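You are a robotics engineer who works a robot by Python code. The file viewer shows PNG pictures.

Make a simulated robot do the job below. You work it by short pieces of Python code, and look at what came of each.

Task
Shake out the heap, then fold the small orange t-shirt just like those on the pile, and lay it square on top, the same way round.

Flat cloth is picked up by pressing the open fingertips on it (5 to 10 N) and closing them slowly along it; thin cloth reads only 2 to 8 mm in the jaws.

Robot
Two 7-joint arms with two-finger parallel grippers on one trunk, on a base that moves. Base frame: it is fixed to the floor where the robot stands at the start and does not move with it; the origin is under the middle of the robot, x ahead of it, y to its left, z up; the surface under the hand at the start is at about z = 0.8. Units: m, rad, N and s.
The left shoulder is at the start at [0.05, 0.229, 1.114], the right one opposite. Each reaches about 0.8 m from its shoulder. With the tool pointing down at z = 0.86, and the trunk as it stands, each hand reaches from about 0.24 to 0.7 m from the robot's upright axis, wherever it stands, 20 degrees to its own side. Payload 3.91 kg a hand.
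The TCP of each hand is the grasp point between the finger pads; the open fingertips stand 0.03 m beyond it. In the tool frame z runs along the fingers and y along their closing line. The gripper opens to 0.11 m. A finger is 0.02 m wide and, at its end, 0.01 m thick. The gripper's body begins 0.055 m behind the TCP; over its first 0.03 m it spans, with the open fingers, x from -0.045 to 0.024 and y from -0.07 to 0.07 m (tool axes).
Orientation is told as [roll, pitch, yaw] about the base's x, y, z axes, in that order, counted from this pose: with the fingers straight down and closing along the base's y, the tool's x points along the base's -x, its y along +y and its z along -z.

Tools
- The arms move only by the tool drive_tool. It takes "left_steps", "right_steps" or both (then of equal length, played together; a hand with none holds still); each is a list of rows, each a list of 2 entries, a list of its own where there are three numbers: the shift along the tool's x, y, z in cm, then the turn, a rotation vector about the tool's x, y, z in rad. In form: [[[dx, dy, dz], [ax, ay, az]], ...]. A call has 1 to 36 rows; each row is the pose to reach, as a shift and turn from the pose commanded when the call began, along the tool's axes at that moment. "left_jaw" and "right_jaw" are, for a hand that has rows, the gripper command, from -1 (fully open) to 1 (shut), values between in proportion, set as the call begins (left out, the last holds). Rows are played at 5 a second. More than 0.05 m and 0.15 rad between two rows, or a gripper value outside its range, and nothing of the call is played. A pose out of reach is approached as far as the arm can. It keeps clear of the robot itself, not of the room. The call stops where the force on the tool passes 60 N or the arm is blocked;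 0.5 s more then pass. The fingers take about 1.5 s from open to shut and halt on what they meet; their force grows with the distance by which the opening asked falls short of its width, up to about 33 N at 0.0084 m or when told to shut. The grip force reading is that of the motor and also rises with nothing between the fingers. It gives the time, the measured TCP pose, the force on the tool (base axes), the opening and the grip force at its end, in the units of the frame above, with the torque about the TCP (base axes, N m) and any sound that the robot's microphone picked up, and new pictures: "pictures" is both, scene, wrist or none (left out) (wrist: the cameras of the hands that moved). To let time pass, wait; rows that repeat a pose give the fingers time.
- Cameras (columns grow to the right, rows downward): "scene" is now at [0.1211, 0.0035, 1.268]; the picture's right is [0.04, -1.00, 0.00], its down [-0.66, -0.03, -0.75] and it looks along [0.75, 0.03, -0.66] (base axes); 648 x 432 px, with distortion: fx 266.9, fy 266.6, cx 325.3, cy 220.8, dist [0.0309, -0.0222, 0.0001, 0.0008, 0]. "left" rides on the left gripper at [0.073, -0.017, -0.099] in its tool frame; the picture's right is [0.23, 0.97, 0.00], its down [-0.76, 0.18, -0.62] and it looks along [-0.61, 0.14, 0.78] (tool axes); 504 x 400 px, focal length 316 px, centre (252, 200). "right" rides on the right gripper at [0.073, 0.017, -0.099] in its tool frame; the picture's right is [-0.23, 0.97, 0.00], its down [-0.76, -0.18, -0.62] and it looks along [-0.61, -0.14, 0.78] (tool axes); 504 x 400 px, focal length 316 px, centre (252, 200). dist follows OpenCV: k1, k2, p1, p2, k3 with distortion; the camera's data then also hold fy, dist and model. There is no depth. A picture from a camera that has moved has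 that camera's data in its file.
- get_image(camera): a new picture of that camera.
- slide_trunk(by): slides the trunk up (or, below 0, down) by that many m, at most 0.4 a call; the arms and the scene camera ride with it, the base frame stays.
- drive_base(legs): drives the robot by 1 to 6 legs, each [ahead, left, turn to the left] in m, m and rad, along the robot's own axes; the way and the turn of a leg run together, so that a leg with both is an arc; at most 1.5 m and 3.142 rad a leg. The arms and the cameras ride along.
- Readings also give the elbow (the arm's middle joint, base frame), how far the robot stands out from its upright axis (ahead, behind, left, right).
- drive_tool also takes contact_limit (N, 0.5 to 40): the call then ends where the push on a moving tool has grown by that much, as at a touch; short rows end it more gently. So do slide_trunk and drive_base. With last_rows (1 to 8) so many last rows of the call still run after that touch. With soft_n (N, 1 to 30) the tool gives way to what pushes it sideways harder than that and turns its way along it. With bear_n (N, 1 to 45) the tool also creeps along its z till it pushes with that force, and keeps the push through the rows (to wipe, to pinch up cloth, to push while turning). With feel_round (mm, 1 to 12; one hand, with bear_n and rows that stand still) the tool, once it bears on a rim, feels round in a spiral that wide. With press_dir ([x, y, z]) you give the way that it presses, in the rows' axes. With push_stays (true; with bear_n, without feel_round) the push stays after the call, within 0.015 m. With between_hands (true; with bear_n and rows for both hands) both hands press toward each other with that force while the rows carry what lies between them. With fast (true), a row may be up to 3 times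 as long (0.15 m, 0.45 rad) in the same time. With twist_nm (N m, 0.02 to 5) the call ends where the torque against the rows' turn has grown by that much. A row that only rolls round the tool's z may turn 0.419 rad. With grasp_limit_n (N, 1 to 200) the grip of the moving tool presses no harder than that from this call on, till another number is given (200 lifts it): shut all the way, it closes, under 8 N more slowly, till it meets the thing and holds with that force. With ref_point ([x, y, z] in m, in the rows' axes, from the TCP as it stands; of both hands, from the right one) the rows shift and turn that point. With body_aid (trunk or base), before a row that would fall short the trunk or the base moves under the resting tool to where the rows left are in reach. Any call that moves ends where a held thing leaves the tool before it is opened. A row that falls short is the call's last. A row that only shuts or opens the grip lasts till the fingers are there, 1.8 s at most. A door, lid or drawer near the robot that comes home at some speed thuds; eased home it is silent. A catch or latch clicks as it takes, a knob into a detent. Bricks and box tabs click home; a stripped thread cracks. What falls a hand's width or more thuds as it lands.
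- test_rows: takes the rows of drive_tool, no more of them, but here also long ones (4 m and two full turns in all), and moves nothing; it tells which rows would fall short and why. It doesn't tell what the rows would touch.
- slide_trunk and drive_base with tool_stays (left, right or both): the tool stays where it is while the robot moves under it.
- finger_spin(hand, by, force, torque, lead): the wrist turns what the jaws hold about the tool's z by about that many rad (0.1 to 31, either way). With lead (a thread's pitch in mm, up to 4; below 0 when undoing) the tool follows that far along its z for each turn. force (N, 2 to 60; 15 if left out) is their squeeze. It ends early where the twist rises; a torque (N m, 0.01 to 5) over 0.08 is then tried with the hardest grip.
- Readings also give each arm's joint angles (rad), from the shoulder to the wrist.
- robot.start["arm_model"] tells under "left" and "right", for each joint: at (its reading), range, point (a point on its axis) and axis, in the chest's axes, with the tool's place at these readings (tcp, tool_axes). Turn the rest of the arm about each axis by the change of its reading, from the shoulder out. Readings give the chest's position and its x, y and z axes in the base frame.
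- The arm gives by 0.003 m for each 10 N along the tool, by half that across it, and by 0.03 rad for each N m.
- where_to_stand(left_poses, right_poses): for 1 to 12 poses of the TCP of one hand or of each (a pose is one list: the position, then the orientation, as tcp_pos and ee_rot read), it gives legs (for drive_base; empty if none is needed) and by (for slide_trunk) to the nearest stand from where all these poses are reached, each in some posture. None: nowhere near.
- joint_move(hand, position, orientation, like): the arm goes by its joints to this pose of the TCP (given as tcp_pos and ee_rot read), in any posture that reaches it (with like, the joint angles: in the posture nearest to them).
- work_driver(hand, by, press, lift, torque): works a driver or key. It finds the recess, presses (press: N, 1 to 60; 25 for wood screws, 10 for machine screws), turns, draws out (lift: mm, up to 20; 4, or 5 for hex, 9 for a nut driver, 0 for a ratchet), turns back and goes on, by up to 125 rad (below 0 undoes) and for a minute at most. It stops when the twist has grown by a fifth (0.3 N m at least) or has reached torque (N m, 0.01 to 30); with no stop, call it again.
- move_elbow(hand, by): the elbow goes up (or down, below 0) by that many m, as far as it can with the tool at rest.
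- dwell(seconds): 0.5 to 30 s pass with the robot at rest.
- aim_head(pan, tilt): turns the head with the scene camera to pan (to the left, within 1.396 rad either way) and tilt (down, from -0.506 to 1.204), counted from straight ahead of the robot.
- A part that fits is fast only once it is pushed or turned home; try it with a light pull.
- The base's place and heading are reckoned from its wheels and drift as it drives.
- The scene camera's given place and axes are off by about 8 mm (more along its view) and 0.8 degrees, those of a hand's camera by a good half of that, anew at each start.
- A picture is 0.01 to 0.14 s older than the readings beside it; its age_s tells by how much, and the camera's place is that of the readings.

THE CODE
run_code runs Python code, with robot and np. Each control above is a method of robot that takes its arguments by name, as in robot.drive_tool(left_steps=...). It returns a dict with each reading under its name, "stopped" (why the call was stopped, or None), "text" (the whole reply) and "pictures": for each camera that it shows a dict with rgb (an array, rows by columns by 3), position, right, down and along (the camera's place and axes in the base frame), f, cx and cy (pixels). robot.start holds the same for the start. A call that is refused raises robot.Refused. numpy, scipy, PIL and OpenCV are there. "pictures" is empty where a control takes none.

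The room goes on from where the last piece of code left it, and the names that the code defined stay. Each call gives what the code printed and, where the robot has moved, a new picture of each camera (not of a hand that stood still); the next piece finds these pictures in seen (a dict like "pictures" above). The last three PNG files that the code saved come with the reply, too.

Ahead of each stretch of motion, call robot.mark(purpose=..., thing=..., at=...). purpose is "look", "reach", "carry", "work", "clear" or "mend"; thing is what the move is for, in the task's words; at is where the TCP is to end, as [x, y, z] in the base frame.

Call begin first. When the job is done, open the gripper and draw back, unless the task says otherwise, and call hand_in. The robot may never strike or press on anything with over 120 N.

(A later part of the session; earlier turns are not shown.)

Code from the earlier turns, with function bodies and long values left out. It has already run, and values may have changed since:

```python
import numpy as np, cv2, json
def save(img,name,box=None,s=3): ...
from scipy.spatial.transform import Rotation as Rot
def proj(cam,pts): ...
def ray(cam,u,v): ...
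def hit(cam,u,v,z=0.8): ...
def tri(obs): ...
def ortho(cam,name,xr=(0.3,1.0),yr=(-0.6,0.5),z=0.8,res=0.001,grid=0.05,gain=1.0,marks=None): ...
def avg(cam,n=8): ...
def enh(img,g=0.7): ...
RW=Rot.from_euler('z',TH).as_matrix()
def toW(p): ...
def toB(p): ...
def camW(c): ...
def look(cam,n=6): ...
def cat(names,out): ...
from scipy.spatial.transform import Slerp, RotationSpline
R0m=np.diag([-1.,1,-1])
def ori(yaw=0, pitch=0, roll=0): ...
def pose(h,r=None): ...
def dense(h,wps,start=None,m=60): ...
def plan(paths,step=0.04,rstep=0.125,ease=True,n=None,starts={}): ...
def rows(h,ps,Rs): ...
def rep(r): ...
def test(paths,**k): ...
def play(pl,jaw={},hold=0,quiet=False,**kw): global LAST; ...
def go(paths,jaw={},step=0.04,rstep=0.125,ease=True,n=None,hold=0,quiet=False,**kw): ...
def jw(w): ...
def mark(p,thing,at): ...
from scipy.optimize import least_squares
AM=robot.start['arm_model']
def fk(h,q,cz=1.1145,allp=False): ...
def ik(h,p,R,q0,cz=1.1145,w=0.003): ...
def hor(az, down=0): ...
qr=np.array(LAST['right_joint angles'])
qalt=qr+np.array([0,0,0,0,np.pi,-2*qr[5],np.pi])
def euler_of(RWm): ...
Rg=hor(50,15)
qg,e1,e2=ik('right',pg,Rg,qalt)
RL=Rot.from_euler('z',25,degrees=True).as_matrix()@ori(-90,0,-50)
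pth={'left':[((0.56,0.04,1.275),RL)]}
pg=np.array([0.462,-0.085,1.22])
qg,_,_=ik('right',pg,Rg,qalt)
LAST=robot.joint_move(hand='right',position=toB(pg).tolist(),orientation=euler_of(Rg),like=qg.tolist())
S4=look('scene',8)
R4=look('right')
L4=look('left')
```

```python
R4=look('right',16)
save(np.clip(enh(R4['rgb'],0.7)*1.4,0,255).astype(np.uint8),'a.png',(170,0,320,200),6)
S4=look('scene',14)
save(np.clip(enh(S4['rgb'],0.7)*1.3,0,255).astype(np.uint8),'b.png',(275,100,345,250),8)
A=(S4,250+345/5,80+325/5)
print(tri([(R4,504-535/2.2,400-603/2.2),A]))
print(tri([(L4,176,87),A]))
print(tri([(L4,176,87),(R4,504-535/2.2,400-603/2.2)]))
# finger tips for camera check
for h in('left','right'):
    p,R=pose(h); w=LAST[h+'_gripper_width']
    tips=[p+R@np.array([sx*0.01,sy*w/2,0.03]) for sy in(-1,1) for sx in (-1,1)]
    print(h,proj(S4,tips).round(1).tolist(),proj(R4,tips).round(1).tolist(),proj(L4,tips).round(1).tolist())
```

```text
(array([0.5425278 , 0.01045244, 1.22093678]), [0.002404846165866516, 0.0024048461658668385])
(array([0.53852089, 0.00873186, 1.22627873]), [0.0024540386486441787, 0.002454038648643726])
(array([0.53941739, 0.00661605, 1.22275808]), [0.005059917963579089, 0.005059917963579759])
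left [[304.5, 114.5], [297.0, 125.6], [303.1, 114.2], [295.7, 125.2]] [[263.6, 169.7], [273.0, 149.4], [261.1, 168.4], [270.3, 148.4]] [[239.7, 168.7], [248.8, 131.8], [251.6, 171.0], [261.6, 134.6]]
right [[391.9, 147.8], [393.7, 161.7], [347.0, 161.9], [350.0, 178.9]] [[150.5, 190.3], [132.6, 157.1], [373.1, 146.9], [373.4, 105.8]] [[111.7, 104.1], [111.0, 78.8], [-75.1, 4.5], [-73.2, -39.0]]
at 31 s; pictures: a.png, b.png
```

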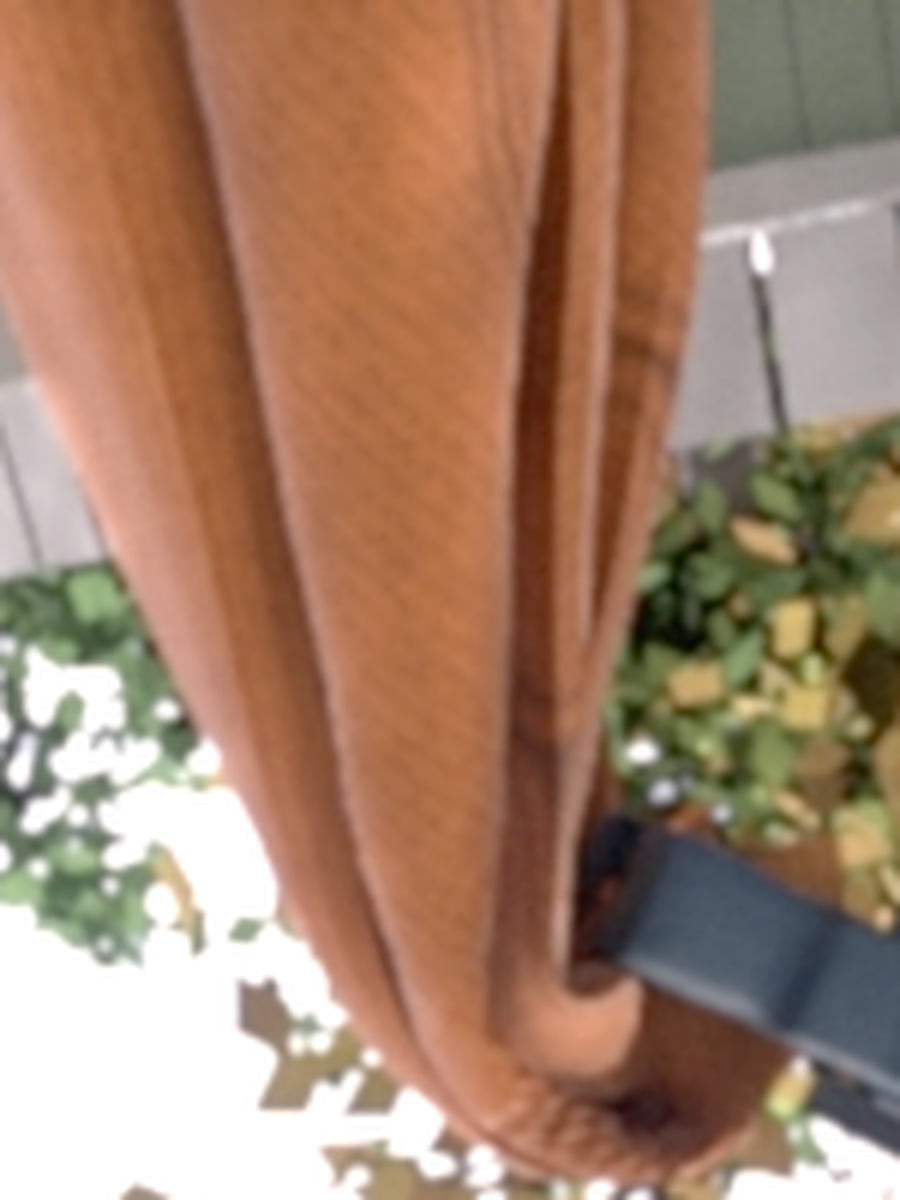

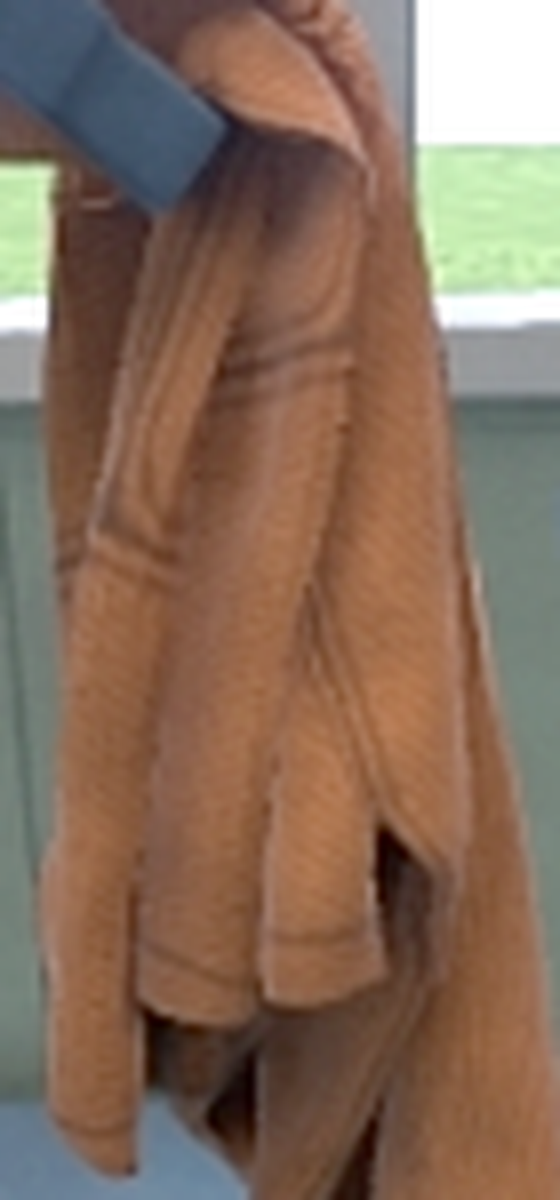

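```python
def curve(camA,ptsA,camB,polyB):
    polyB=np.array(polyB,float); t=np.linspace(0,len(polyB)-1,200)
    B=np.stack([np.interp(t,np.arange(len(polyB)),polyB[:,i]) for i in(0,1)],1); out=[]
    for a in ptsA:
        res=[tri([(camA,*a),(camB,*b)]) for b in B]; k=int(np.argmin([r[1][0] for r in res])); out.append(np.r_[res[k][0],res[k][1][0]])
    return np.array(out)
sc=lambda x,y:(275+x/8-0.5,100+y/8-0.5); rc=lambda x,y:(170+x/6-0.5,y/6-0.5)
pR,RR=pose('right')
def show(n,c):
    print(n); 
    for x in c: print('  ',x.round(4),'tool',(RR.T@(x[:3]-pR)).round(4))
show('ridge',curve(S4,[sc(350,360),sc(335,460),sc(305,580),sc(275,700)],R4,[rc(555,950),rc(565,730),rc(575,400),rc(585,0)]))
show('armhole on body fold',curve(S4,[sc(318,600),sc(340,680),sc(360,740)],R4,[rc(520,260),rc(505,150),rc(490,0)]))
show('body fold right rim',curve(S4,[sc(410,250),sc(435,400),sc(450,550)],R4,[rc(380,950),rc(310,650),rc(250,350),rc(190,0)]))
print('far seam',tri([(S4,*sc(150,555)),(R4,*rc(645,350))]), RR.T@(tri([(S4,*sc(150,555)),(R4,*rc(645,350))])[0]-pR))
```

```text
ridge
   [5.4060e-01 1.0600e-02 1.2243e+00 1.0000e-04] tool [-0.036   0.0006  0.1184]
   [0.5374 0.0135 1.2064 0.    ] tool [-0.0188  0.005   0.1232]
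   [5.3550e-01 1.9600e-02 1.1837e+00 1.0000e-04] tool [0.0023 0.0104 0.1325]
   [0.5337 0.0259 1.1602 0.    ] tool [0.024  0.0159 0.1421]
armhole on body fold
   [0.541  0.0189 1.1704 0.0077] tool [0.0144 0.0058 0.1388]
   [5.3270e-01 1.3200e-02 1.1641e+00 5.0000e-04] tool [0.023  0.0085 0.131 ]
   [0.528  0.0092 1.1539 0.    ] tool [0.0344 0.0095 0.1278]
body fold right rim
   [ 5.6880e-01 -6.0000e-04  1.2401e+00  1.0000e-04] tool [-0.0537 -0.0282  0.1235]
   [ 0.562  -0.0056  1.2128  0.    ] tool [-0.0252 -0.0262  0.1227]
   [ 5.5660e-01 -8.8000e-03  1.1842e+00  1.0000e-04] tool [ 0.004  -0.024   0.1244]
far seam (array([0.55116543, 0.05232674, 1.17987664]), [0.004662170747800298, 0.004662170747800393]) [-0.00314165  0.01944163  0.16733819]
at 31 s; pictures: none, as the robot has not moved
```

```python
G0=pR+RR@np.array([-0.018,0.014,0.080])
go({'right':[(G0,RR)]},jaw={'right':jw(0.026)},step=0.015)
R5=look('right',10); S5=look('scene',8); L5=look('left',6)
save(np.clip(enh(R5['rgb'],0.7)*1.3,0,255).astype(np.uint8),'a.png',(150,20,370,260),4)
save(np.clip(enh(S5['rgb'],0.7)*1.3,0,255).astype(np.uint8),'b.png',(275,100,375,250),6)
```

```text
t 32.6 stopped: None
  left [0.5599 0.0598 1.2753] z [ 0.32 -0.7  -0.64] y [0.91 0.42 0.  ] F [ 0.3  0.3 -0.8] w 0.0059 g 5.0 q [ 1.97  0.48 -1.28  1.17  2.02 -1.31 -0.3 ] el [0.31 0.36 1.23]
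  right [ 0.504  -0.013   1.2167] z [ 0.62  0.74 -0.26] y [-0.77  0.64 -0.  ] F [0.1 0.4 0.2] w 0.0261 g 0.1 q [ 1.96  0.75 -1.54  1.95  1.25 -0.56  0.72] el [ 0.27 -0.43  1.21]
   ["right joints allow a turn about the tool's z of: [2.443, -6.283]"]
   chest z 1.1146
at 33 s; pictures: scene, right, a.png, b.png
```

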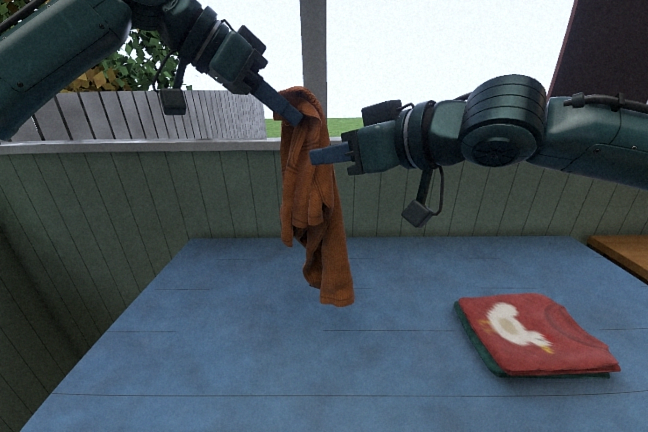

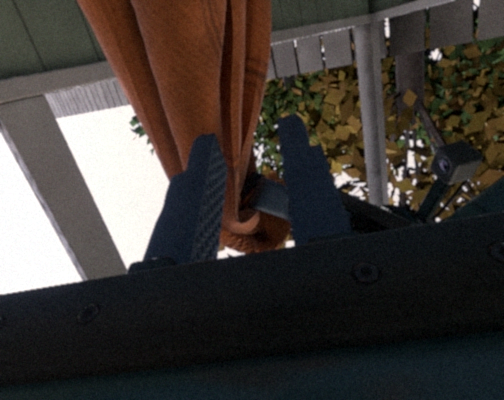

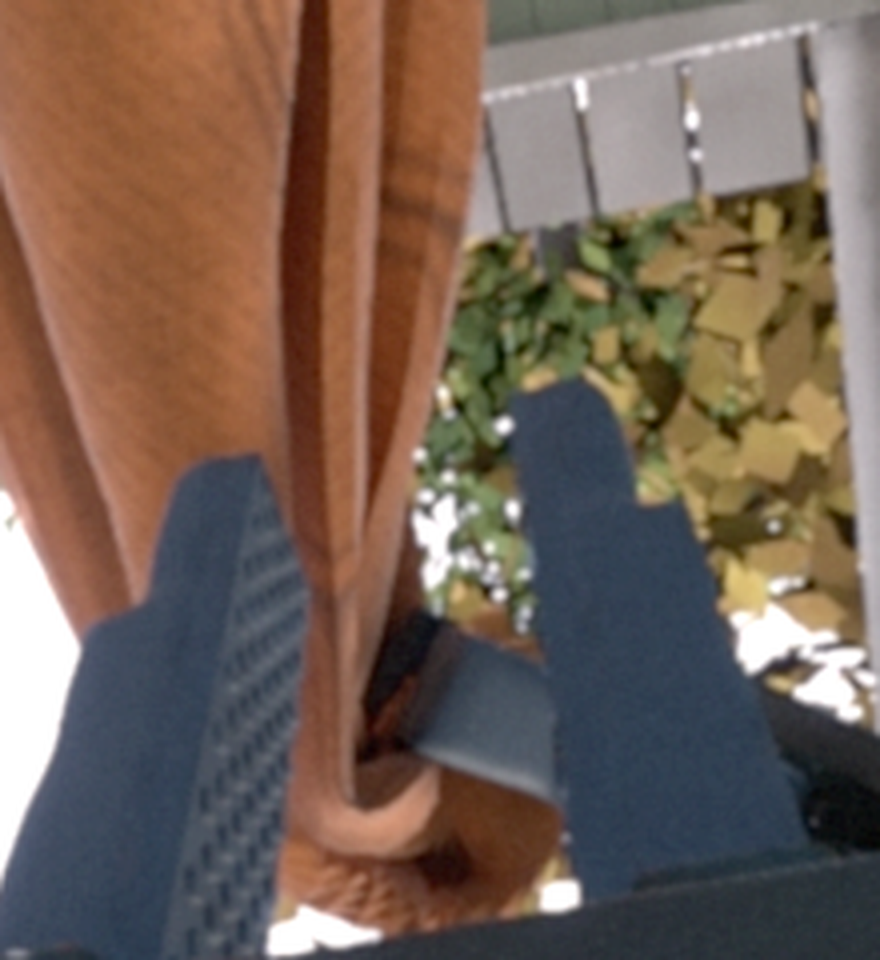

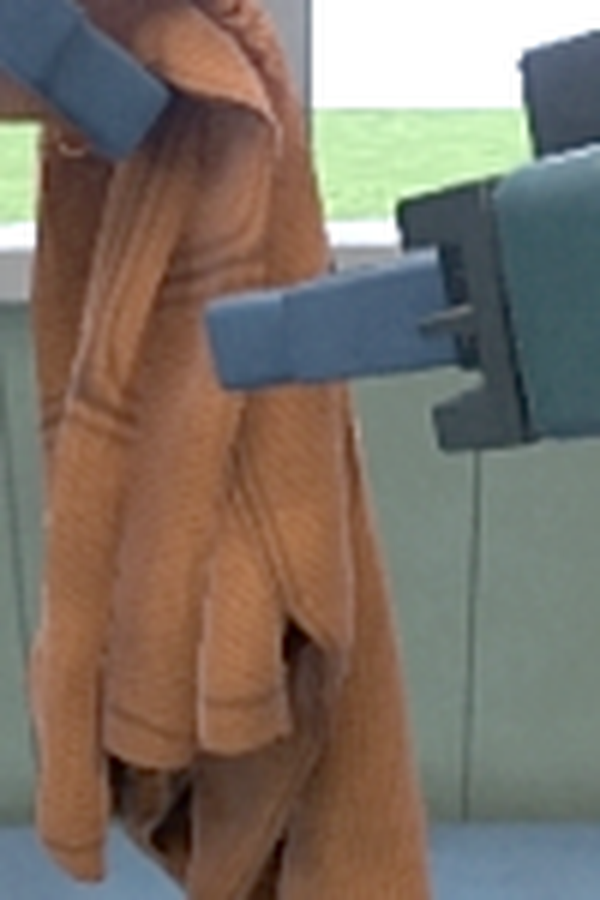

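```python
G1=pR+RR@np.array([-0.019,0.016,0.114])
go({'right':[(G1,RR)]},step=0.008)
R5=look('right',10); S5=look('scene',8); L5=look('left',6)
save(np.clip(enh(R5['rgb'],0.7)*1.3,0,255).astype(np.uint8),'a.png',(150,20,370,260),4)
save(np.clip(enh(L5['rgb'],0.7)*1.1,0,255).astype(np.uint8),'b.png',(80,0,380,220),3)
```

```text
t 34.4 stopped: None
  left [0.5599 0.0597 1.2754] z [ 0.32 -0.7  -0.64] y [0.91 0.42 0.  ] F [ 0.3  0.4 -0.9] w 0.0059 g 5.8 q [ 1.97  0.48 -1.28  1.17  2.02 -1.31 -0.3 ] el [0.31 0.36 1.23]
  right [0.5235 0.0135 1.2088] z [ 0.62  0.74 -0.26] y [-0.77  0.64  0.  ] F [0.1 0.5 0.2] w 0.0261 g 0.2 q [ 1.94  0.65 -1.56  1.87  1.19 -0.54  0.76] el [ 0.29 -0.4   1.21]
   ["right joints allow a turn about the tool's z of: [3.142, -6.283]"]
   chest z 1.1153
at 35 s; pictures: scene, right, a.png, b.png
```

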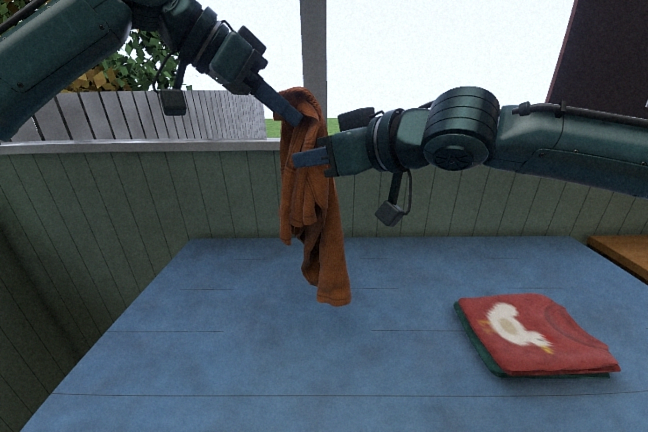

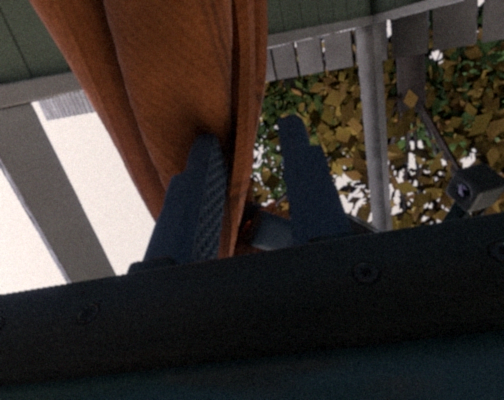

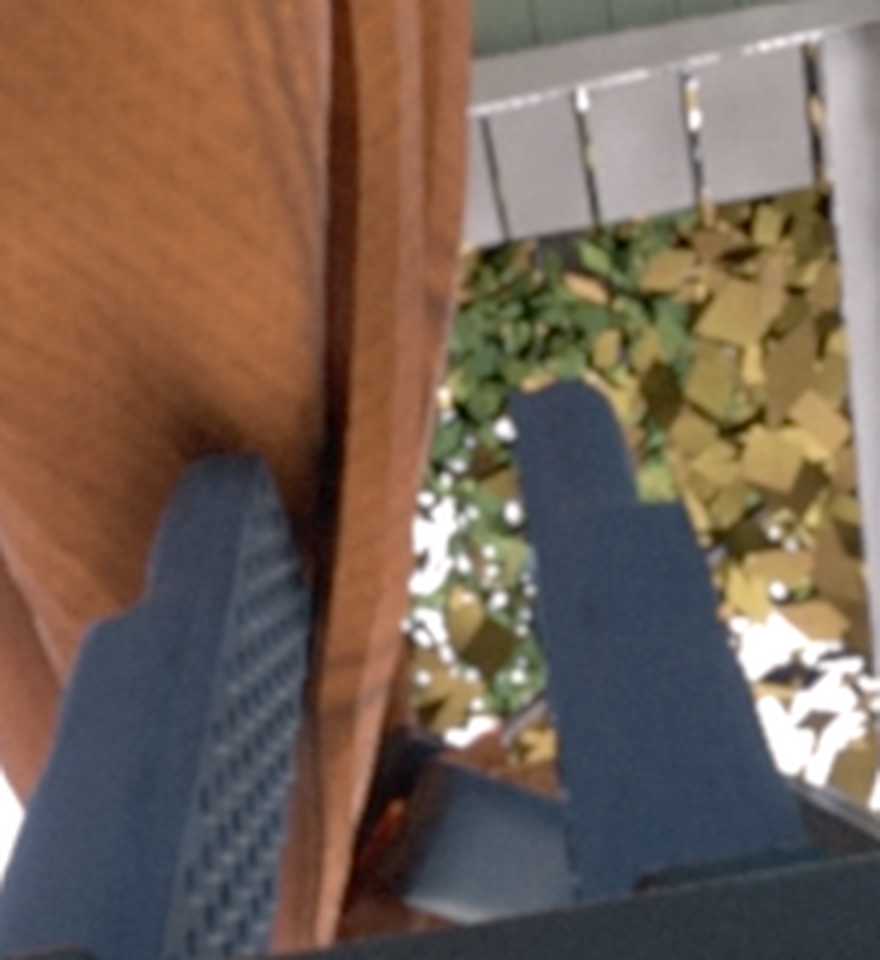

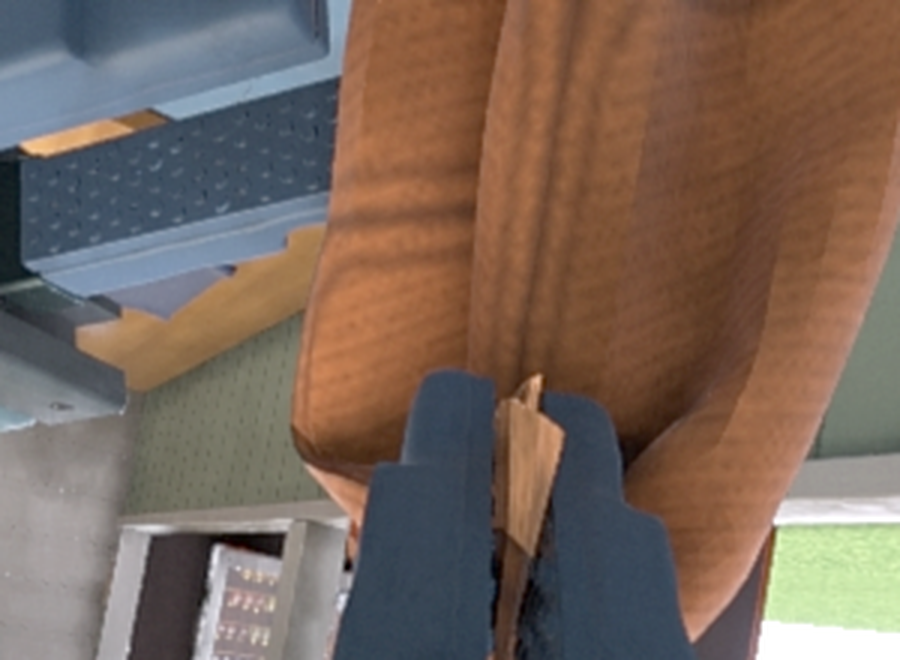

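```python
G2=pR+RR@np.array([-0.019,0.015,0.120])
go({'right':[(G2,RR)]},n=2,quiet=True)
p,R=pose('right')
play({'right':(np.array([p]),np.array([R]))},jaw={'right':1})
R5=look('right',10); S5=look('scene',8); L5=look('left',6)
save(np.clip(enh(R5['rgb'],0.7)*1.3,0,255).astype(np.uint8),'a.png',(150,20,370,260),4)
save(np.clip(enh(L5['rgb'],0.7)*1.1,0,255).astype(np.uint8),'b.png',(80,0,380,220),3)
```

```text
t 36.9 stopped: None
  left [0.5599 0.0598 1.2753] z [ 0.32 -0.7  -0.64] y [0.91 0.42 0.  ] F [ 0.2  0.6 -1.1] w 0.0059 g 5.0 q [ 1.97  0.48 -1.28  1.17  2.02 -1.31 -0.3 ] el [0.31 0.36 1.23]
  right [0.5272 0.0177 1.2075] z [ 0.62  0.74 -0.26] y [-0.77  0.64 -0.01] F [0.4 0.1 0.3] w 0.0023 g 32.9 q [ 1.94  0.64 -1.56  1.84  1.19 -0.54  0.75] el [ 0.29 -0.4   1.21]
   ["right joints allow a turn about the tool's z of: [3.142, -6.283]"]
   chest z 1.1153
at 40 s; pictures: scene, right, a.png, b.png
```

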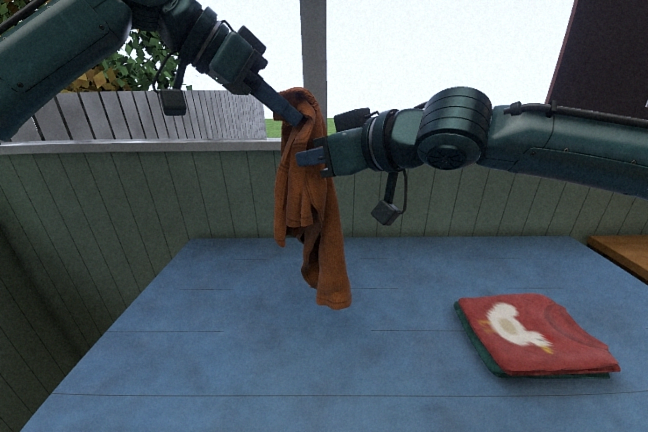

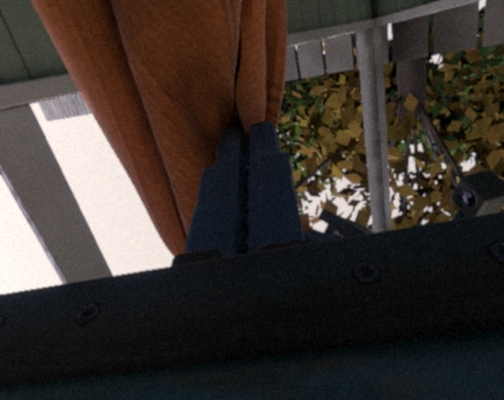

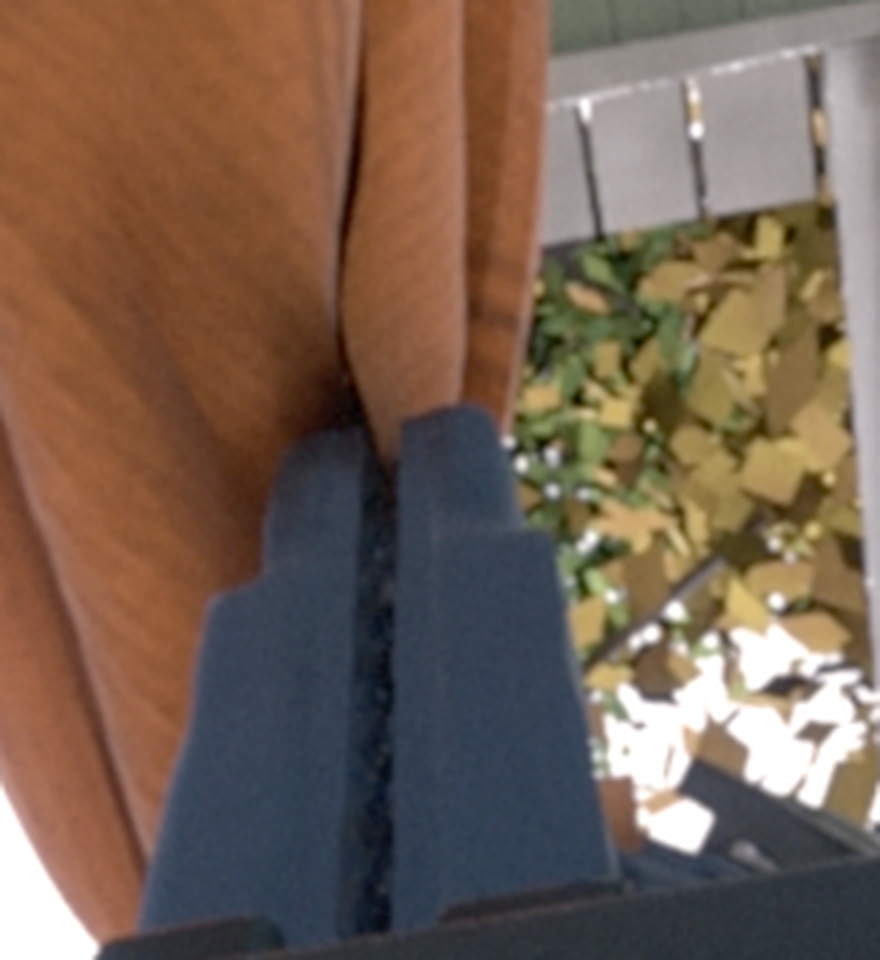

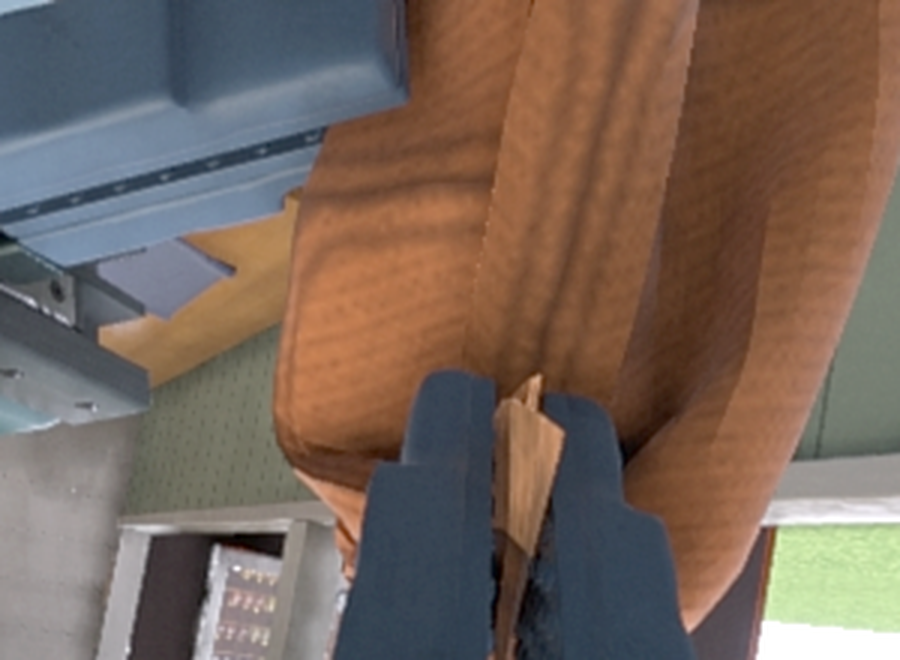

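```python
Rr1=ori(90,0,42); Rl1=ori(-90,0,-55)
def mid(Ra,Rb,s=0.5): return Slerp([0,1],Rot.from_matrix([Ra,Rb]))(s).as_matrix()
pl_,Rl_=pose('left'); pr_,Rr_=pose('right')
pth={'left':[((0.53,0.058,1.285),mid(Rl_,Rl1)),((0.50,0.055,1.295),Rl1)],
     'right':[((0.505,-0.022,1.245),mid(Rr_,Rr1)),((0.50,-0.045,1.295),Rr1)]}
pl=plan(pth,step=0.025,rstep=0.1)
print([round(float(np.linalg.norm((a+A[:,2]*0.015)-(b+B[:,2]*0.022))),3) for a,A,b,B in zip(*pl['left'],*pl['right'])])
test(pth,step=0.025,rstep=0.1)
mark('work','shake out the orange t-shirt',(0.50,-0.045,1.295))
play(pl)
S5=look('scene',8)
save(np.clip(enh(S5['rgb'],0.7)*1.2,0,255).astype(np.uint8),'b.png',(240,50,420,340),3.6)
```

```text
[0.07, 0.07, 0.07, 0.07, 0.07, 0.069, 0.069, 0.07, 0.071, 0.073, 0.073]
11 rows: every row is in reach
t 42.4 stopped: None
  left [0.5003 0.0552 1.2949] z [ 0.   -0.82 -0.57] y [ 1.  0. -0.] F [ 0.1 -0.1 -0.3] w 0.0059 g 5.3 q [ 1.91  0.48 -1.12  1.14  2.26 -1.48 -0.61] el [0.32 0.36 1.22]
  right [ 0.4998 -0.0451  1.2953] z [ 0.    0.67 -0.74] y [-1. -0. -0.] F [-0.   0.2 -0.2] w 0.0023 g 32.4 q [ 2.07  0.38 -1.32  1.    2.29 -1.62 -0.65] el [ 0.31 -0.32  1.26]
   ["left joints allow a turn about the tool's z of: [2.443, -3.84]", "right joints allow a turn about the tool's z of: [3.84, -2.443]"]
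   chest z 1.1149
at 43 s; pictures: scene, right, left, b.png
```

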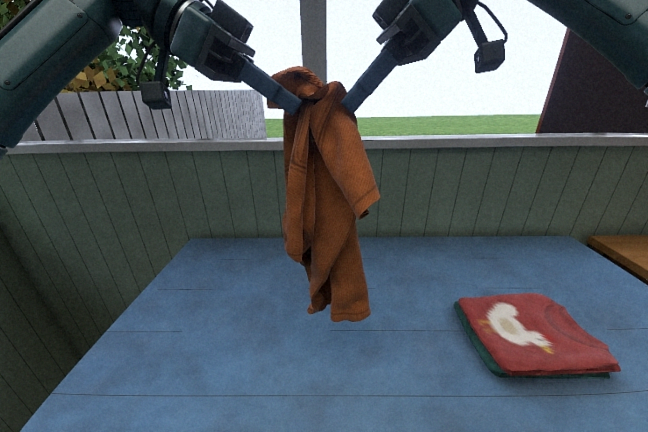

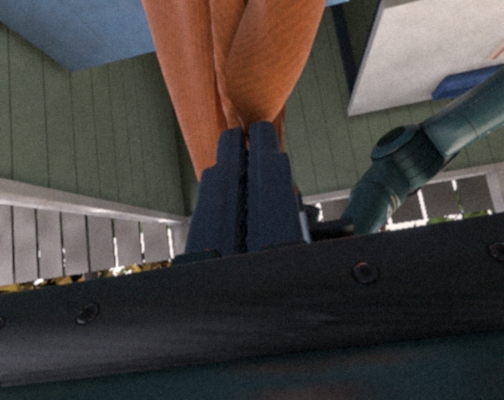

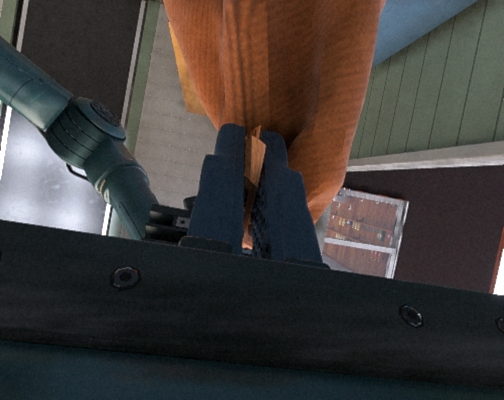

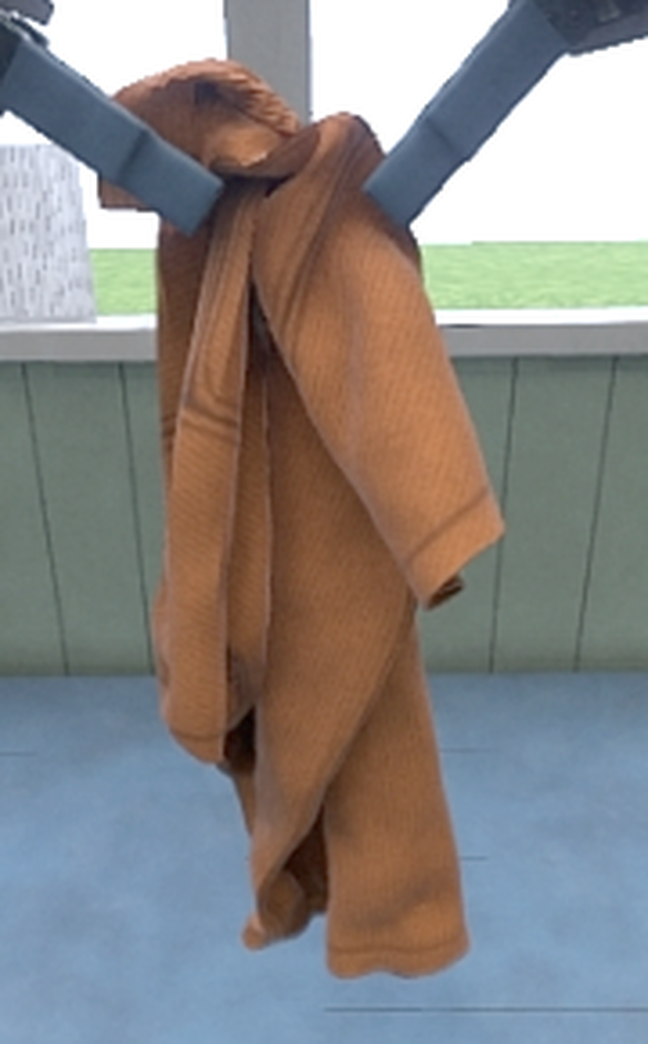

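```python
pl_,Rl_=pose('left')
mark('clear','collar of the orange t-shirt',(0.49,0.12,1.33))
play({'left':(np.array([pl_]),np.array([Rl_]))},jaw={'left':jw(0.04)},quiet=True)
pth={'left':[(pl_-Rl_[:,2]*0.06,Rl_),((0.485,0.16,1.24),hor(-85,25)),((0.475,0.15,1.13),hor(-80,20))]}
test(pth)
mark('reach','other shoulder of the orange t-shirt',(0.49,0.03,1.08))
go(pth)
S6=look('scene',10); L6=look('left',8)
save(np.clip(enh(S6['rgb'],0.7)*1.2,0,255).astype(np.uint8),'a.png',(260,70,420,370),3.6)
save(np.clip(enh(L6['rgb'],0.7)*1.1,0,255).astype(np.uint8)[::-1,::-1],'b.png',None,2.2)
```

```text
9 rows: every row is in reach
t 46.8 stopped: None
  left [0.4749 0.1502 1.1299] z [ 0.16 -0.92 -0.35] y [0.98 0.17 0.  ] F [-0.7  0.   0.5] w 0.0398 g 0.1 q [ 1.35  1.05 -1.03  1.79  2.34 -0.99 -0.8 ] el [0.22 0.49 1.09]
  right [ 0.5002 -0.0452  1.2947] z [ 0.    0.67 -0.74] y [-1. -0. -0.] F [ 0.1  0.  -0.6] w 0.0023 g 33.4 q [ 2.07  0.38 -1.32  1.    2.29 -1.61 -0.65] el [ 0.31 -0.32  1.26]
   ["left joints allow a turn about the tool's z of: [2.443, -4.189]"]
   chest z 1.1156
at 48 s; pictures: scene, left, a.png, b.png
```

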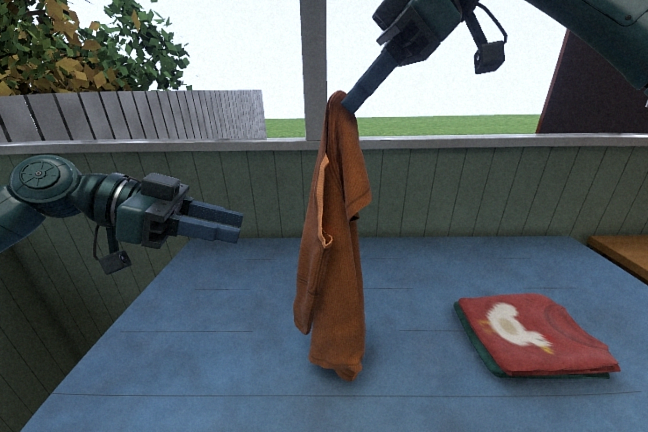

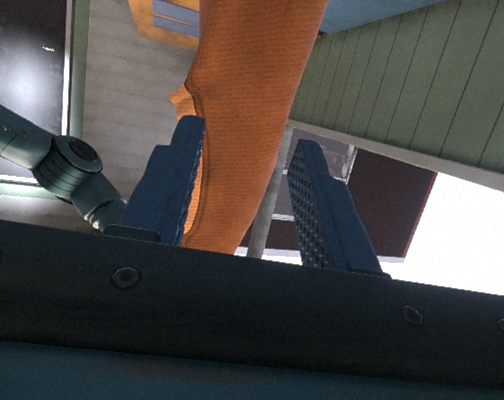

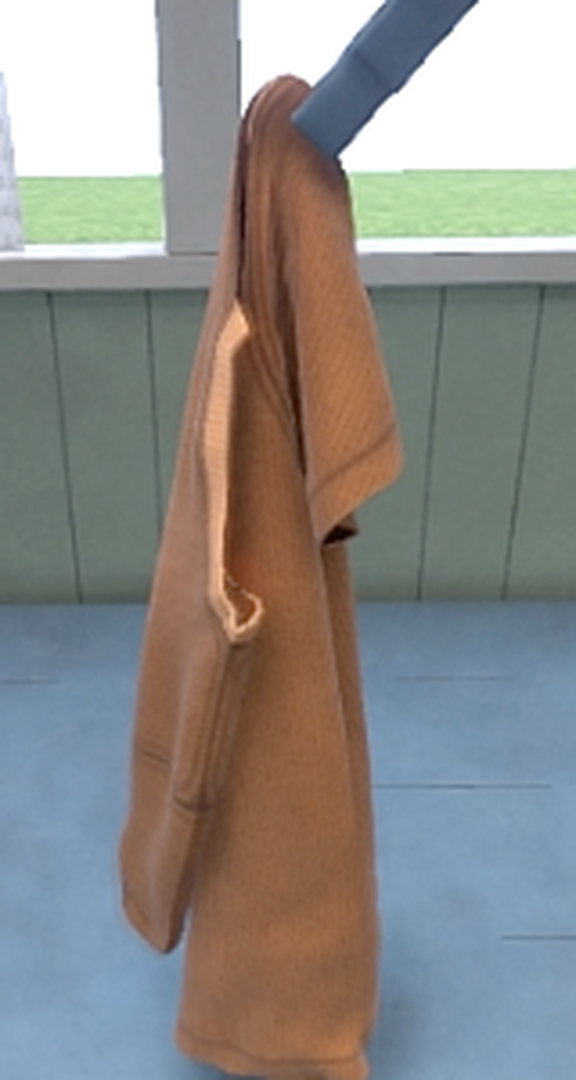

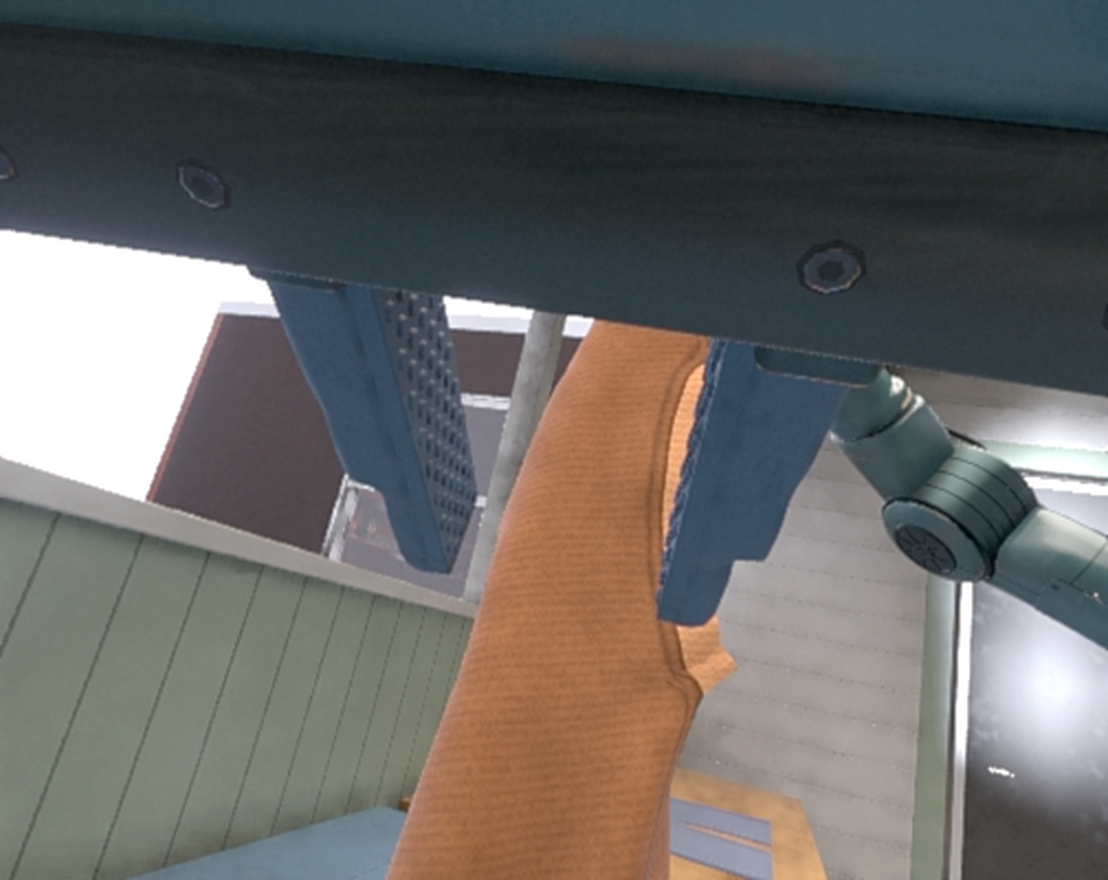

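```python
sc=lambda x,y:(260+x/3.6-0.5,70+y/3.6-0.5)
print('collar tip',tri([(L6,170,98),(S6,*sc(262,607))]))
print('seam start',tri([(L6,186,85),(S6,*sc(236,642))]))
c=curve(S6,[sc(232,660),sc(220,710),sc(208,760),sc(198,810)],L6,[(186,85),(195,55),(200,25),(201,0)]); print(c.round(4))
c=curve(S6,[sc(160,560),sc(145,660),sc(135,750)],L6,[(275,170),(290,110),(305,60),(328,0)]); print(c.round(4))
save(np.clip(enh(S6['rgb'],0.7)*1.3,0,255).astype(np.uint8),'a.png',(280,220,380,390),6.5)
```

```text
collar tip (array([ 0.44557172, -0.0095795 ,  1.11331782]), [0.004207006223290714, 0.004207006223290653])
seam start (array([4.53908209e-01, 4.41034827e-04, 1.09743260e+00]), [0.00024026354443483942, 0.00024026354443507065])
[[4.5500e-01 2.0000e-03 1.0887e+00 0.0000e+00]
 [4.5690e-01 7.0000e-03 1.0634e+00 0.0000e+00]
 [4.5460e-01 1.2100e-02 1.0404e+00 5.0000e-04]
 [4.4780e-01 1.4800e-02 1.0331e+00 1.0700e-02]]
[[5.2850e-01 3.5600e-02 1.0962e+00 1.0000e-04]
 [5.3020e-01 4.4900e-02 1.0406e+00 1.0000e-04]
 [5.2020e-01 4.9800e-02 1.0148e+00 1.6300e-02]]
at 48 s; pictures: a.png
```

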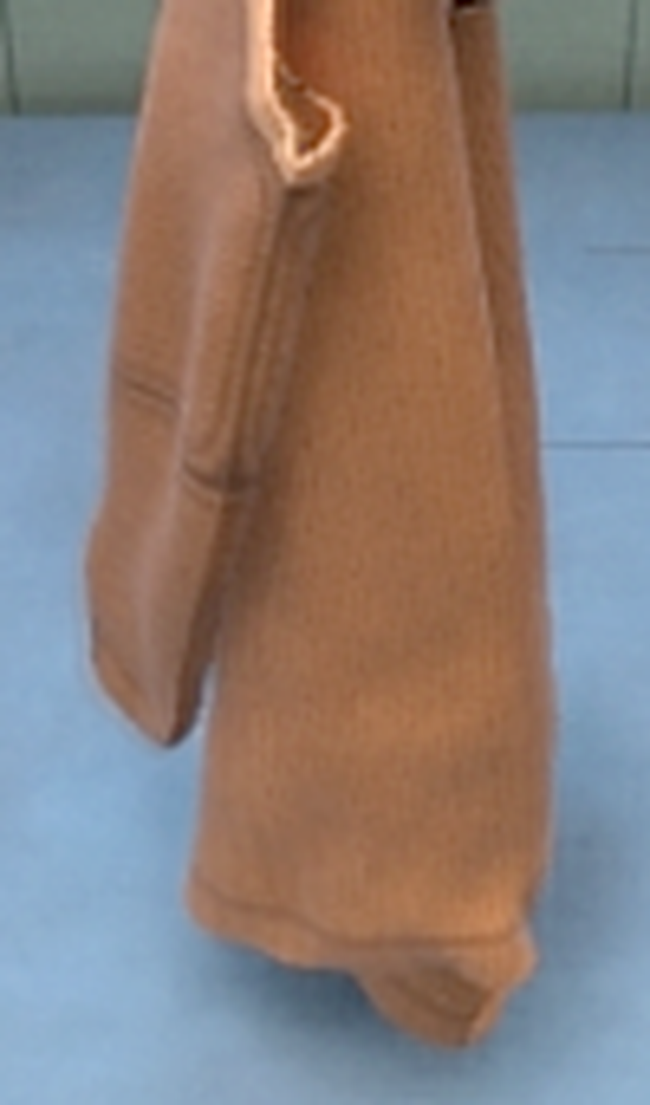

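```python
def Rz(a): return Rot.from_euler('z',a,degrees=True).as_matrix()
Rr2=Rz(-55)@ori(90,0,42)
pth={'right':[(np.array([0.52,-0.02,1.31])-Rr2[:,2]*0.022,Rr2)],
     'left':[((0.448,0.09,1.04),hor(-32,5))]}
test(pth,rstep=0.08)
go(pth,rstep=0.08,hold=3)
S7=look('scene',10); L7=look('left',8)
save(np.clip(enh(S7['rgb'],0.7)*1.2,0,255).astype(np.uint8),'a.png',(240,170,380,350),6)
save(np.clip(enh(L7['rgb'],0.7)*1.1,0,255).astype(np.uint8),'b.png',(130,0,380,260),4)
```

```text
14 rows: every row is in reach
t 51.3 stopped: None
  left [0.448  0.0898 1.0409] z [ 0.85 -0.53 -0.08] y [ 0.53  0.85 -0.  ] F [-0.3 -0.1  0.5] w 0.0398 g 0.0 q [ 0.78  0.92 -0.99  2.44  0.02 -0.84  1.12] el [0.2  0.47 0.98]
  right [ 0.5083 -0.0283  1.3264] z [ 0.54  0.39 -0.75] y [-0.58  0.81  0.  ] F [ 0.1  0.2 -0.8] w 0.0023 g 33.0 q [ 2.37  0.37 -1.6   1.26  1.97 -1.34  0.39] el [ 0.26 -0.32  1.33]
   ["left joints allow a turn about the tool's z of: [5.236, -3.142]", "right joints allow a turn about the tool's z of: [2.967, -3.316]"]
   chest z 1.1148
at 52 s; pictures: scene, right, left, a.png, b.png
```

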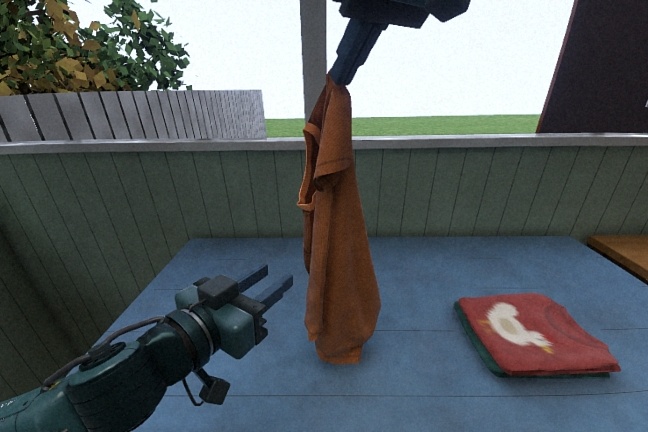

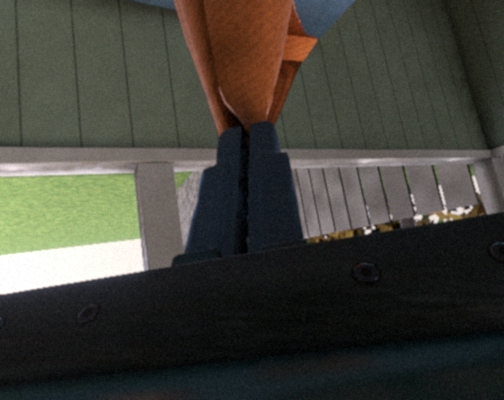

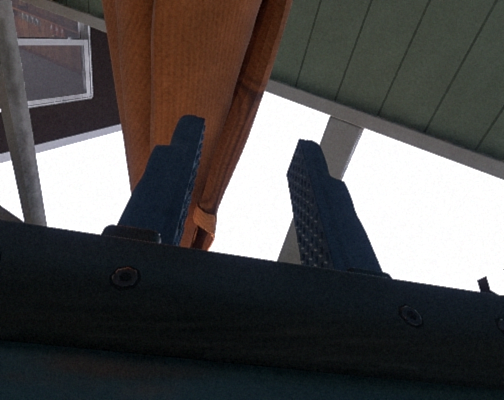

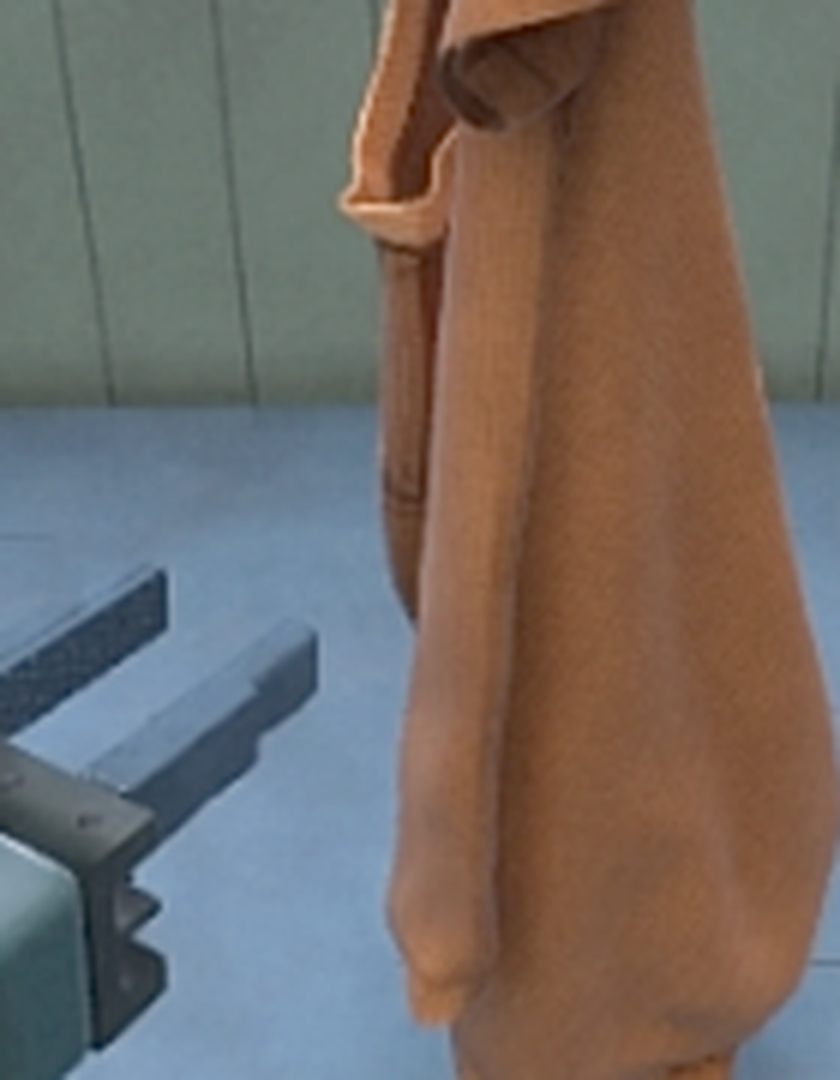

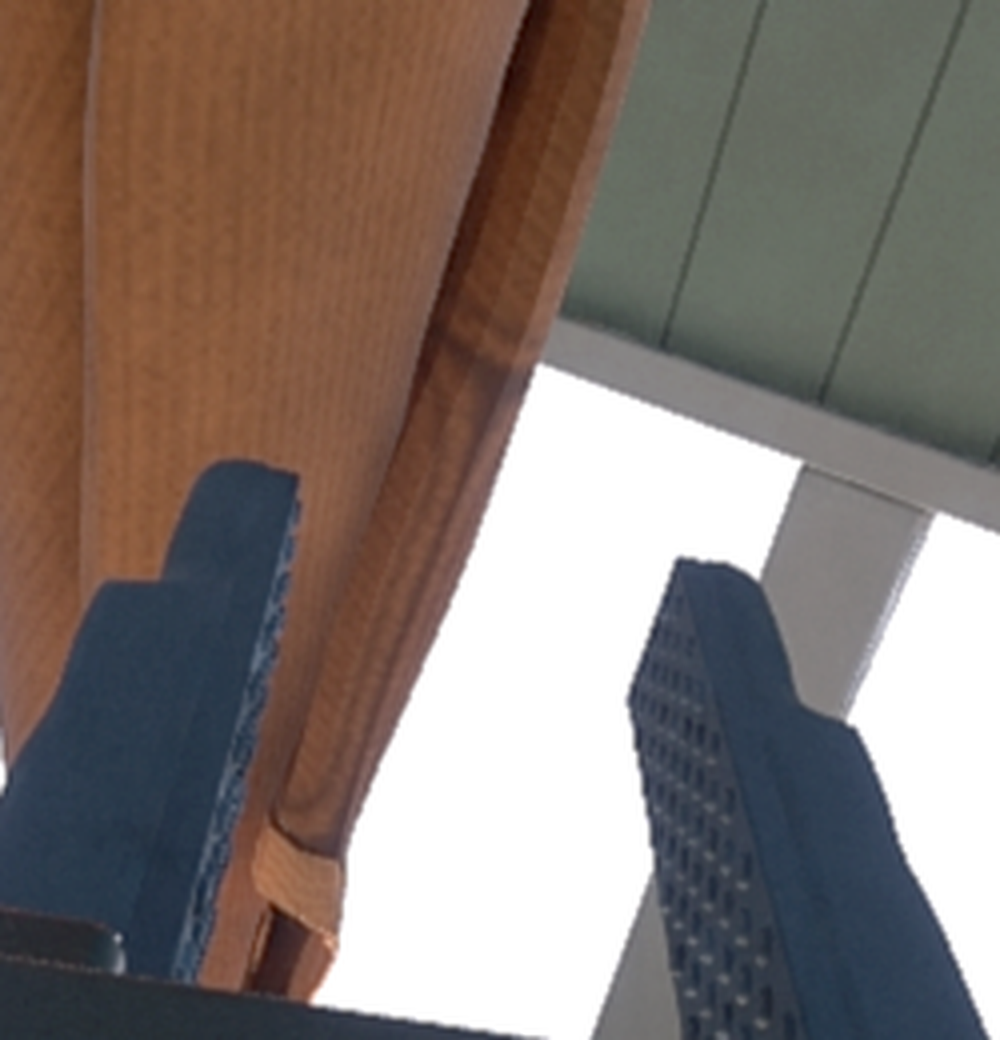

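```python
sc=lambda x,y:(240+x/6-0.5,170+y/6-0.5); lc=lambda x,y:(130+x/4-0.5,y/4-0.5)
pL,RLm=pose('left')
def showL(n,c):
    print(n)
    for x in c: print('  ',x.round(4),'tool',(RLm.T@(x[:3]-pL)).round(4))
t=tri([(L7,*lc(505,368)),(S7,*sc(402,498))]); showL('shoulder',[np.r_[t[0],t[1][0]]])
t=tri([(L7,*lc(325,852)),(S7,*sc(400,248))]); showL('collar',[np.r_[t[0],t[1][0]]])
showL('ridge',curve(S7,[sc(400,350),sc(402,450),sc(404,540),sc(410,580)],L7,[lc(325,852),lc(430,560),lc(505,368),lc(560,200),lc(620,0)]))
showL('fold left rim',curve(S7,[sc(440,330),sc(428,480),sc(415,620),sc(402,760)],L7,[lc(270,820),lc(350,560),lc(425,330),lc(530,0)]))
showL('fold right rim',curve(S7,[sc(535,400),sc(520,520),sc(505,680),sc(498,820)],L7,[lc(82,620),lc(85,330),lc(98,0)]))
```

```text
shoulder
   [5.4430e-01 3.4000e-02 1.0314e+00 3.0000e-04] tool [0.0003 0.0037 0.1116]
collar
   [0.5225 0.0307 1.1241 0.    ] tool [-0.0906 -0.0109  0.0874]
ridge
   [0.5292 0.0321 1.09   0.    ] tool [-0.057  -0.0061  0.0951]
   [0.5379 0.0333 1.0524 0.    ] tool [-0.0201 -0.0004  0.1049]
   [0.5462 0.0343 1.0152 0.    ] tool [0.0164 0.005  0.1144]
   [5.52e-01 3.33e-02 9.96e-01 1.00e-04] tool [0.035  0.0072 0.1214]
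fold left rim
   [0.5218 0.0204 1.1    0.    ] tool [-0.0669 -0.0199  0.0941]
   [5.2490e-01 2.5100e-02 1.0502e+00 1.0000e-04] tool [-0.0174 -0.0142  0.0984]
   [0.5282 0.0304 0.9984 0.    ] tool [ 0.0343 -0.0079  0.1026]
   [0.5015 0.0395 0.975  0.0084] tool [ 0.0598 -0.0142  0.0771]
fold right rim
   [ 0.4996 -0.0084  1.0874  0.0041] tool [-0.0541 -0.056   0.0916]
   [ 0.4869 -0.0013  1.0614  0.    ] tool [-0.027  -0.0567  0.0792]
   [0.4808 0.0028 1.0137 0.    ] tool [ 0.0211 -0.0564  0.0758]
   [0.4659 0.009  0.9857 0.007 ] tool [ 0.0504 -0.059   0.0622]
at 52 s; pictures: none, as the robot has not moved
```

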